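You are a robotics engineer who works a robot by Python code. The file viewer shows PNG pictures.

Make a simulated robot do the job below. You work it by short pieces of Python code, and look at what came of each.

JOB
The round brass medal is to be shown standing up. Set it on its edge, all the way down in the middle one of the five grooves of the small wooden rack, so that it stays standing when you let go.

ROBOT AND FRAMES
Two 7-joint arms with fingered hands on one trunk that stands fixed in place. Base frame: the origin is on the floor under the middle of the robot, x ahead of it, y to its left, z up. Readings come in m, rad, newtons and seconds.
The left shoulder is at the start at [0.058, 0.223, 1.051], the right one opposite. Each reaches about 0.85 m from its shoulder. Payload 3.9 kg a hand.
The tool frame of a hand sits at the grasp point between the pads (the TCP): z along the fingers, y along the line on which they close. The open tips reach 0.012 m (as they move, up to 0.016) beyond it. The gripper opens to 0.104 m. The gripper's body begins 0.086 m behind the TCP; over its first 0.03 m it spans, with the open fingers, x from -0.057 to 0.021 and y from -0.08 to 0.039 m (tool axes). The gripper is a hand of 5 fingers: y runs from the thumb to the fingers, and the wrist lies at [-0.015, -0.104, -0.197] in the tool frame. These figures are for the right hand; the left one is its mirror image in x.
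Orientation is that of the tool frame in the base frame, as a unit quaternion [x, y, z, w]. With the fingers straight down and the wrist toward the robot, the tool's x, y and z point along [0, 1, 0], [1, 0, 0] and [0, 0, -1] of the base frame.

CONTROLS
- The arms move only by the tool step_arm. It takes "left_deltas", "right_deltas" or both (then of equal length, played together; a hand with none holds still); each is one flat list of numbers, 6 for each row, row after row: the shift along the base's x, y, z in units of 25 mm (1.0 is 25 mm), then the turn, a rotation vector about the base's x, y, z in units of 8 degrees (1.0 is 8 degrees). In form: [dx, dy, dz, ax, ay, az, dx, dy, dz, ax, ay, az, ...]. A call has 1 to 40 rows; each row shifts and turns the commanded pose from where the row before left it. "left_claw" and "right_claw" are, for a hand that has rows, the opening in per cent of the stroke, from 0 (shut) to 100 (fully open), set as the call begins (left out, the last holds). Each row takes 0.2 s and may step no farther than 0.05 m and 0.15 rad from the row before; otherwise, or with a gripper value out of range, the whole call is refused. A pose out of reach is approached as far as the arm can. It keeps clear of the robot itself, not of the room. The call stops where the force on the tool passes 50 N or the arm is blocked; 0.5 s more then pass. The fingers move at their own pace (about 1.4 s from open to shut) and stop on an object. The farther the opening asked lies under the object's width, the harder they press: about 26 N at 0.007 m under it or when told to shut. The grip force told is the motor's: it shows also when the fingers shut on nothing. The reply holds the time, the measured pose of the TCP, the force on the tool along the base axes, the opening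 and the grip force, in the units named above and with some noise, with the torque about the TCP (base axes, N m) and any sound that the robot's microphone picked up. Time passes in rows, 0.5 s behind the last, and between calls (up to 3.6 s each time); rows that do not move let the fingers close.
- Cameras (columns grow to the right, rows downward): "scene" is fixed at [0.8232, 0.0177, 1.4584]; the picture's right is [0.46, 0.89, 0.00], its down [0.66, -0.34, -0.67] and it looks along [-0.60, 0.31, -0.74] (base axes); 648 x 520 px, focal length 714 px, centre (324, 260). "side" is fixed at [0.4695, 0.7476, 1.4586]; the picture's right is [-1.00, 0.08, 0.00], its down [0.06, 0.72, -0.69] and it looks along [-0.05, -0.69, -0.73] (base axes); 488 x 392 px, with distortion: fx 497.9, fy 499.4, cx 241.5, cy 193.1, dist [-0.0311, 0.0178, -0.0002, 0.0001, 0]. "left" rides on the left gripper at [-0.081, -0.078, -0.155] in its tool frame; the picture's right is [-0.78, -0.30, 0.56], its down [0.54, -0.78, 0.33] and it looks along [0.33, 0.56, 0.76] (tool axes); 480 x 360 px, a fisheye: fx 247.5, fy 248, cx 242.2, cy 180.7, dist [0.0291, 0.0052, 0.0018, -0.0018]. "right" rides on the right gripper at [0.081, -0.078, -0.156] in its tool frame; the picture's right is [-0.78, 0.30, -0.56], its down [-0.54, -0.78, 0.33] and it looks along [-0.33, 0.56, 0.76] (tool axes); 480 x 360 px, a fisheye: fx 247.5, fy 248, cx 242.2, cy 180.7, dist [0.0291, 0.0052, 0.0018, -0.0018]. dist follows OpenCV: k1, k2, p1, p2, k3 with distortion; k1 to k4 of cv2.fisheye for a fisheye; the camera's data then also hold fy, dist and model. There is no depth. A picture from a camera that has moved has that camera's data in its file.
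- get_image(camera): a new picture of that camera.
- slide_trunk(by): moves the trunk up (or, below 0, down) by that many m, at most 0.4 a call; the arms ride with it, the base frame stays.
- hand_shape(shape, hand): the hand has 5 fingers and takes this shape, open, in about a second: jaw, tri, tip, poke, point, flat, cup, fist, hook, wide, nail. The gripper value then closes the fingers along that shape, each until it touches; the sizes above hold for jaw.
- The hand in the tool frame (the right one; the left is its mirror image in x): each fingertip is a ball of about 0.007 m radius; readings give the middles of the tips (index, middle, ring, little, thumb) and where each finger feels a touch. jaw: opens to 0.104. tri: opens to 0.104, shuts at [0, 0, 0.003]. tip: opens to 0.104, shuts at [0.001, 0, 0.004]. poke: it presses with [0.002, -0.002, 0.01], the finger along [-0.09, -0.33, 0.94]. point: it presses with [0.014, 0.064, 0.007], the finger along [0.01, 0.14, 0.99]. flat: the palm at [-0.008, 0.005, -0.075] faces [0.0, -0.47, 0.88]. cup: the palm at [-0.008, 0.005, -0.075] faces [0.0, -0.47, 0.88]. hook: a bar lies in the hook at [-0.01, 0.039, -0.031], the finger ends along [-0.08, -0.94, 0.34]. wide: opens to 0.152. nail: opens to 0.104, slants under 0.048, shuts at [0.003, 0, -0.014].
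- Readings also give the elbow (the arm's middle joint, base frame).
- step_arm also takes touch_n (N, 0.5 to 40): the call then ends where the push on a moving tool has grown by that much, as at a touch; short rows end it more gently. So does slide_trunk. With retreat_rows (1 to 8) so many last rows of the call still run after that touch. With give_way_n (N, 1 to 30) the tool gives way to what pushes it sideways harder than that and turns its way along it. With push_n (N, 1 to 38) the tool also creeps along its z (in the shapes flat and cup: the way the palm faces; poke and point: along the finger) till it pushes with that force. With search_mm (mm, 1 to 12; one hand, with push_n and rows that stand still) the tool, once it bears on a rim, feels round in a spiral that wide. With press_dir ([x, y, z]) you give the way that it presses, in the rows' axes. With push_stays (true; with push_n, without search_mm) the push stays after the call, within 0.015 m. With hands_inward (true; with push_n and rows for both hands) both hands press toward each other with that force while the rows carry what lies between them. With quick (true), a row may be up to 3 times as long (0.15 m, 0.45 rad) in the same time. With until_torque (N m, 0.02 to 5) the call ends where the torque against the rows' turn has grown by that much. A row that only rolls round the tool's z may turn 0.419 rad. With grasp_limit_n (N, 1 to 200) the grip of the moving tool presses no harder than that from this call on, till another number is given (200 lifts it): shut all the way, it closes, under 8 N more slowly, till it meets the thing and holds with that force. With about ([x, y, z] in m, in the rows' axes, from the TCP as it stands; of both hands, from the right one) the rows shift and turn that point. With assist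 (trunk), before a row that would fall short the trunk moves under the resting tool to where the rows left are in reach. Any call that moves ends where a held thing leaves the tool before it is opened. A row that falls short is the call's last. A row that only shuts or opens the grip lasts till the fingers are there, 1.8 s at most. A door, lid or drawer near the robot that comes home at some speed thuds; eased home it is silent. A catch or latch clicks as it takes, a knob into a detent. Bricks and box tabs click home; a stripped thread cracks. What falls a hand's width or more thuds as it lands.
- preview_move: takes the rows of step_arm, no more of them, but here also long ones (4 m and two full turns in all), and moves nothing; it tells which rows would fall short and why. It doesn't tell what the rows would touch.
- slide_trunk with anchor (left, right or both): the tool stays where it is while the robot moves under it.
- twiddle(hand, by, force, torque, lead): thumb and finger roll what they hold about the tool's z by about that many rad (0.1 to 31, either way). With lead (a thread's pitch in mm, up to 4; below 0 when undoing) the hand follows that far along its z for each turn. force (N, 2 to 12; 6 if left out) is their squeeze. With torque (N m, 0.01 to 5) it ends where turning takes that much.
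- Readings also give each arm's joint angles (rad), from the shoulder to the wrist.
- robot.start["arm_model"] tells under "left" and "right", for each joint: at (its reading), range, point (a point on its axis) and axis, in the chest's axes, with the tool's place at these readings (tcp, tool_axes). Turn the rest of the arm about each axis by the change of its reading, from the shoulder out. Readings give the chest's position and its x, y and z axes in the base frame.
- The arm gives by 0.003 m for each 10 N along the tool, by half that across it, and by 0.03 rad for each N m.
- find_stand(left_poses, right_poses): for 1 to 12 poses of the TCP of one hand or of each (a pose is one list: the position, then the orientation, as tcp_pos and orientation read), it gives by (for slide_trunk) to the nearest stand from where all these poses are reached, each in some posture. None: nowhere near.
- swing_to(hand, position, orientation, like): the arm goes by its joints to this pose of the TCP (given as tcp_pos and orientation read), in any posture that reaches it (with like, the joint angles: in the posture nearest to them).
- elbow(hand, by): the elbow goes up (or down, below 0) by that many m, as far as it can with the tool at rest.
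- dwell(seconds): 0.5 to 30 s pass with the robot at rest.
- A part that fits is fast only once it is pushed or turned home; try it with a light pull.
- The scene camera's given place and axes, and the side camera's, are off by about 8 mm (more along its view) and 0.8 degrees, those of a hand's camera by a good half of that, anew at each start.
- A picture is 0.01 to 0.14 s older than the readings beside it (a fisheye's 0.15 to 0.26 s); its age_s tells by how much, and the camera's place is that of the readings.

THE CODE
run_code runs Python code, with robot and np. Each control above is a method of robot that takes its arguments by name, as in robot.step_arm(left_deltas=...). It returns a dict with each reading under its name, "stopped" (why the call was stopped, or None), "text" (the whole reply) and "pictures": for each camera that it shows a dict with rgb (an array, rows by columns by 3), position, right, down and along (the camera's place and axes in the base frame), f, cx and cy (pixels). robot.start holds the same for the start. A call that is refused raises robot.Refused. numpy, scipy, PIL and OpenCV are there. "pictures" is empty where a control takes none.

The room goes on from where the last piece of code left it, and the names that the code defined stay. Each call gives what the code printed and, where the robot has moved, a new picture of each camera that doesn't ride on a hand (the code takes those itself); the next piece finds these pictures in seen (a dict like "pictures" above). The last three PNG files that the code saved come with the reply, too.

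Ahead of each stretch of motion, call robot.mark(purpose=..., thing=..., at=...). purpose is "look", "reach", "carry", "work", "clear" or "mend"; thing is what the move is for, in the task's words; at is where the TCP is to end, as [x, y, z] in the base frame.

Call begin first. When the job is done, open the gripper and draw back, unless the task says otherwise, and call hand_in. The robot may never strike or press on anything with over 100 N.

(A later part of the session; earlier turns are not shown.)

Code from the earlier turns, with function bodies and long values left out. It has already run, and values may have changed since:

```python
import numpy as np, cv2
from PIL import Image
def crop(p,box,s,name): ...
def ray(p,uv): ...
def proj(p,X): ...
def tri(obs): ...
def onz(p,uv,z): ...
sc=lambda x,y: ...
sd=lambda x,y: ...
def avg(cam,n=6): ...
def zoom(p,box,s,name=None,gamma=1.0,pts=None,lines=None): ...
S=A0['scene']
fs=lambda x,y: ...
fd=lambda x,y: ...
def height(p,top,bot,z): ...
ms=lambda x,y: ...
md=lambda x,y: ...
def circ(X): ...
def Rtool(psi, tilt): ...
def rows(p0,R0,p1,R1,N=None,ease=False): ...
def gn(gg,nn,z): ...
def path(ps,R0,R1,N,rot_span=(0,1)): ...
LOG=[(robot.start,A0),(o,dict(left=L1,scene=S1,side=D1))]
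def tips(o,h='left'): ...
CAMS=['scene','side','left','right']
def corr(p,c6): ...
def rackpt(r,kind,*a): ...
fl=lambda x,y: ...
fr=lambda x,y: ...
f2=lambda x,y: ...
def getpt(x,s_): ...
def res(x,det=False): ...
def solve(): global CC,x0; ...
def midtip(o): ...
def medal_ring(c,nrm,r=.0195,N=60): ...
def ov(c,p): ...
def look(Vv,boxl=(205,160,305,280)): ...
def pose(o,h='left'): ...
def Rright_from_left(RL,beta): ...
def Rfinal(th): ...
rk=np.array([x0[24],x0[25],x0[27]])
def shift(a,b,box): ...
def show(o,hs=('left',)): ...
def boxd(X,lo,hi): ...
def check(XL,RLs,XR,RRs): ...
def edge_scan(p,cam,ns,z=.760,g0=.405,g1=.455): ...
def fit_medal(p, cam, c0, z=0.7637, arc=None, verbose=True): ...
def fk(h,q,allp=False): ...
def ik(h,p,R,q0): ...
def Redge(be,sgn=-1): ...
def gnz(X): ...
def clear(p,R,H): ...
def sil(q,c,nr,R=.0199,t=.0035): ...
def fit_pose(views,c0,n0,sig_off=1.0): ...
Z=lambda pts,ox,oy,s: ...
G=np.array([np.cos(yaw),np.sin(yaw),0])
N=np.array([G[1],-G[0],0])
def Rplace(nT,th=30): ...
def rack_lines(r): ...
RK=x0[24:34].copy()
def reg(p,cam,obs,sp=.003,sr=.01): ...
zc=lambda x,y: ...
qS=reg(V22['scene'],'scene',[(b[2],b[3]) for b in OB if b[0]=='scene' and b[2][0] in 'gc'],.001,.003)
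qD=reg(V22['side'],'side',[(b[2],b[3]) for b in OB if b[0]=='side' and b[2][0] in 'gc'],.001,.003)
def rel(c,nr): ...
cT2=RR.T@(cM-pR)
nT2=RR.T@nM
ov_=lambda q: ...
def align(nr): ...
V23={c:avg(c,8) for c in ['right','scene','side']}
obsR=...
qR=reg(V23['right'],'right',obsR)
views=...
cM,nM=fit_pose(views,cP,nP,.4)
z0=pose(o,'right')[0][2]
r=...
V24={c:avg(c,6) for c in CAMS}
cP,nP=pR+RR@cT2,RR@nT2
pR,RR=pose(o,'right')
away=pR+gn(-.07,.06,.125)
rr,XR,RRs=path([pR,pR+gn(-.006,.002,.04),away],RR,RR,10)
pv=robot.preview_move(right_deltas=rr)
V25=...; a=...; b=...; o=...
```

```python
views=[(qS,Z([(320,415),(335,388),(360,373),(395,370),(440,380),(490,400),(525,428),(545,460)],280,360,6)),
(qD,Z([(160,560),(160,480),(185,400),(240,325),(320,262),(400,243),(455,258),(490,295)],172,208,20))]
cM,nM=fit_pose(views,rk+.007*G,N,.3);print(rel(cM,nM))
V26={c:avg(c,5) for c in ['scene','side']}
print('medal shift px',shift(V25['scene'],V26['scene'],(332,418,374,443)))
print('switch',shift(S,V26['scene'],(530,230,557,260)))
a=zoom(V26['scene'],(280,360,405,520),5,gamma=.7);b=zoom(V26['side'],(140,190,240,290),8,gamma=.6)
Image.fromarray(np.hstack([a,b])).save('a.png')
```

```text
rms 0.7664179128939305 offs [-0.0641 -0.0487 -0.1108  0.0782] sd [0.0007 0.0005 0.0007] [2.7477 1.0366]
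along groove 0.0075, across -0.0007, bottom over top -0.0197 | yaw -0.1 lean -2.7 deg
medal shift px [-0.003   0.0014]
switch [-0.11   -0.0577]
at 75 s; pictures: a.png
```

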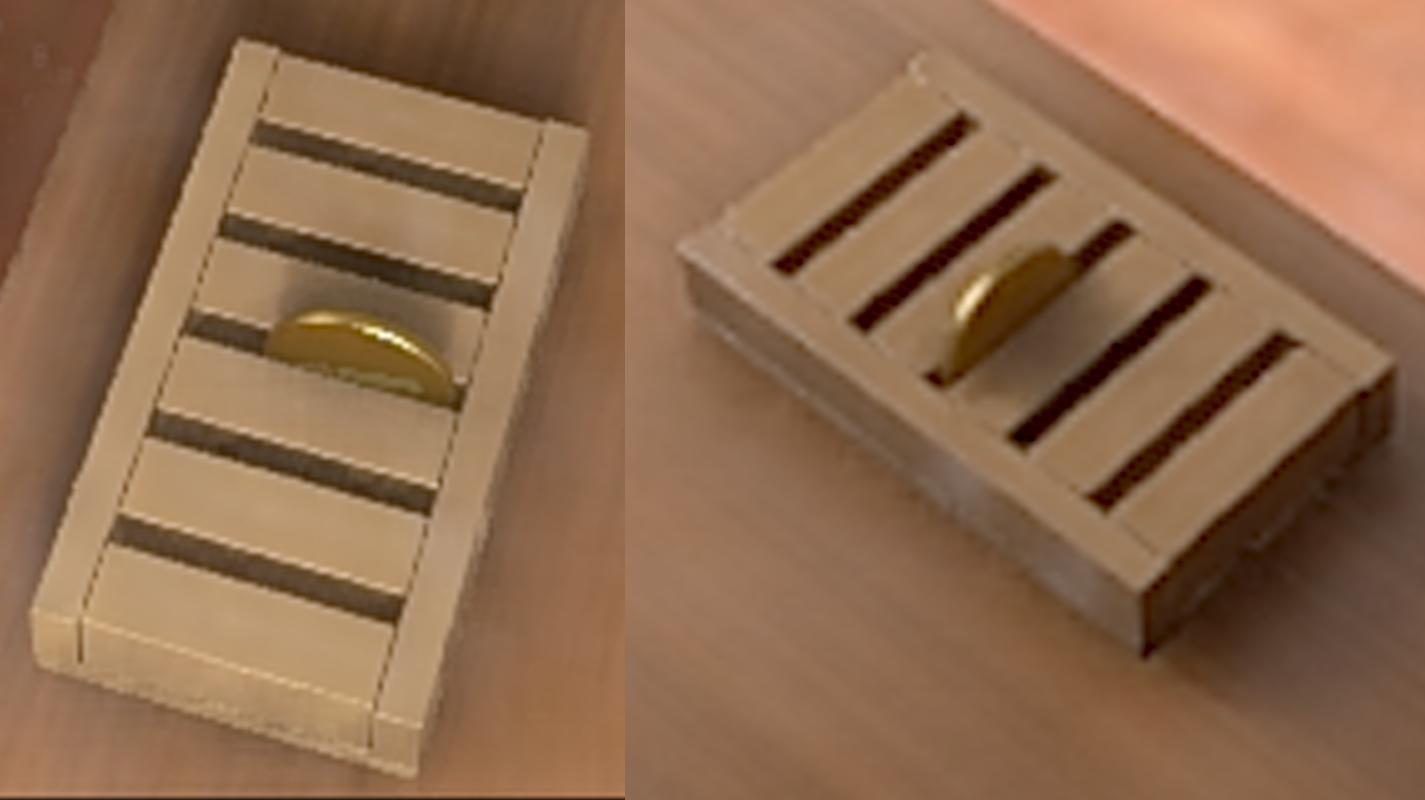

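Request:
hand_in()

```text
Handed in.
```

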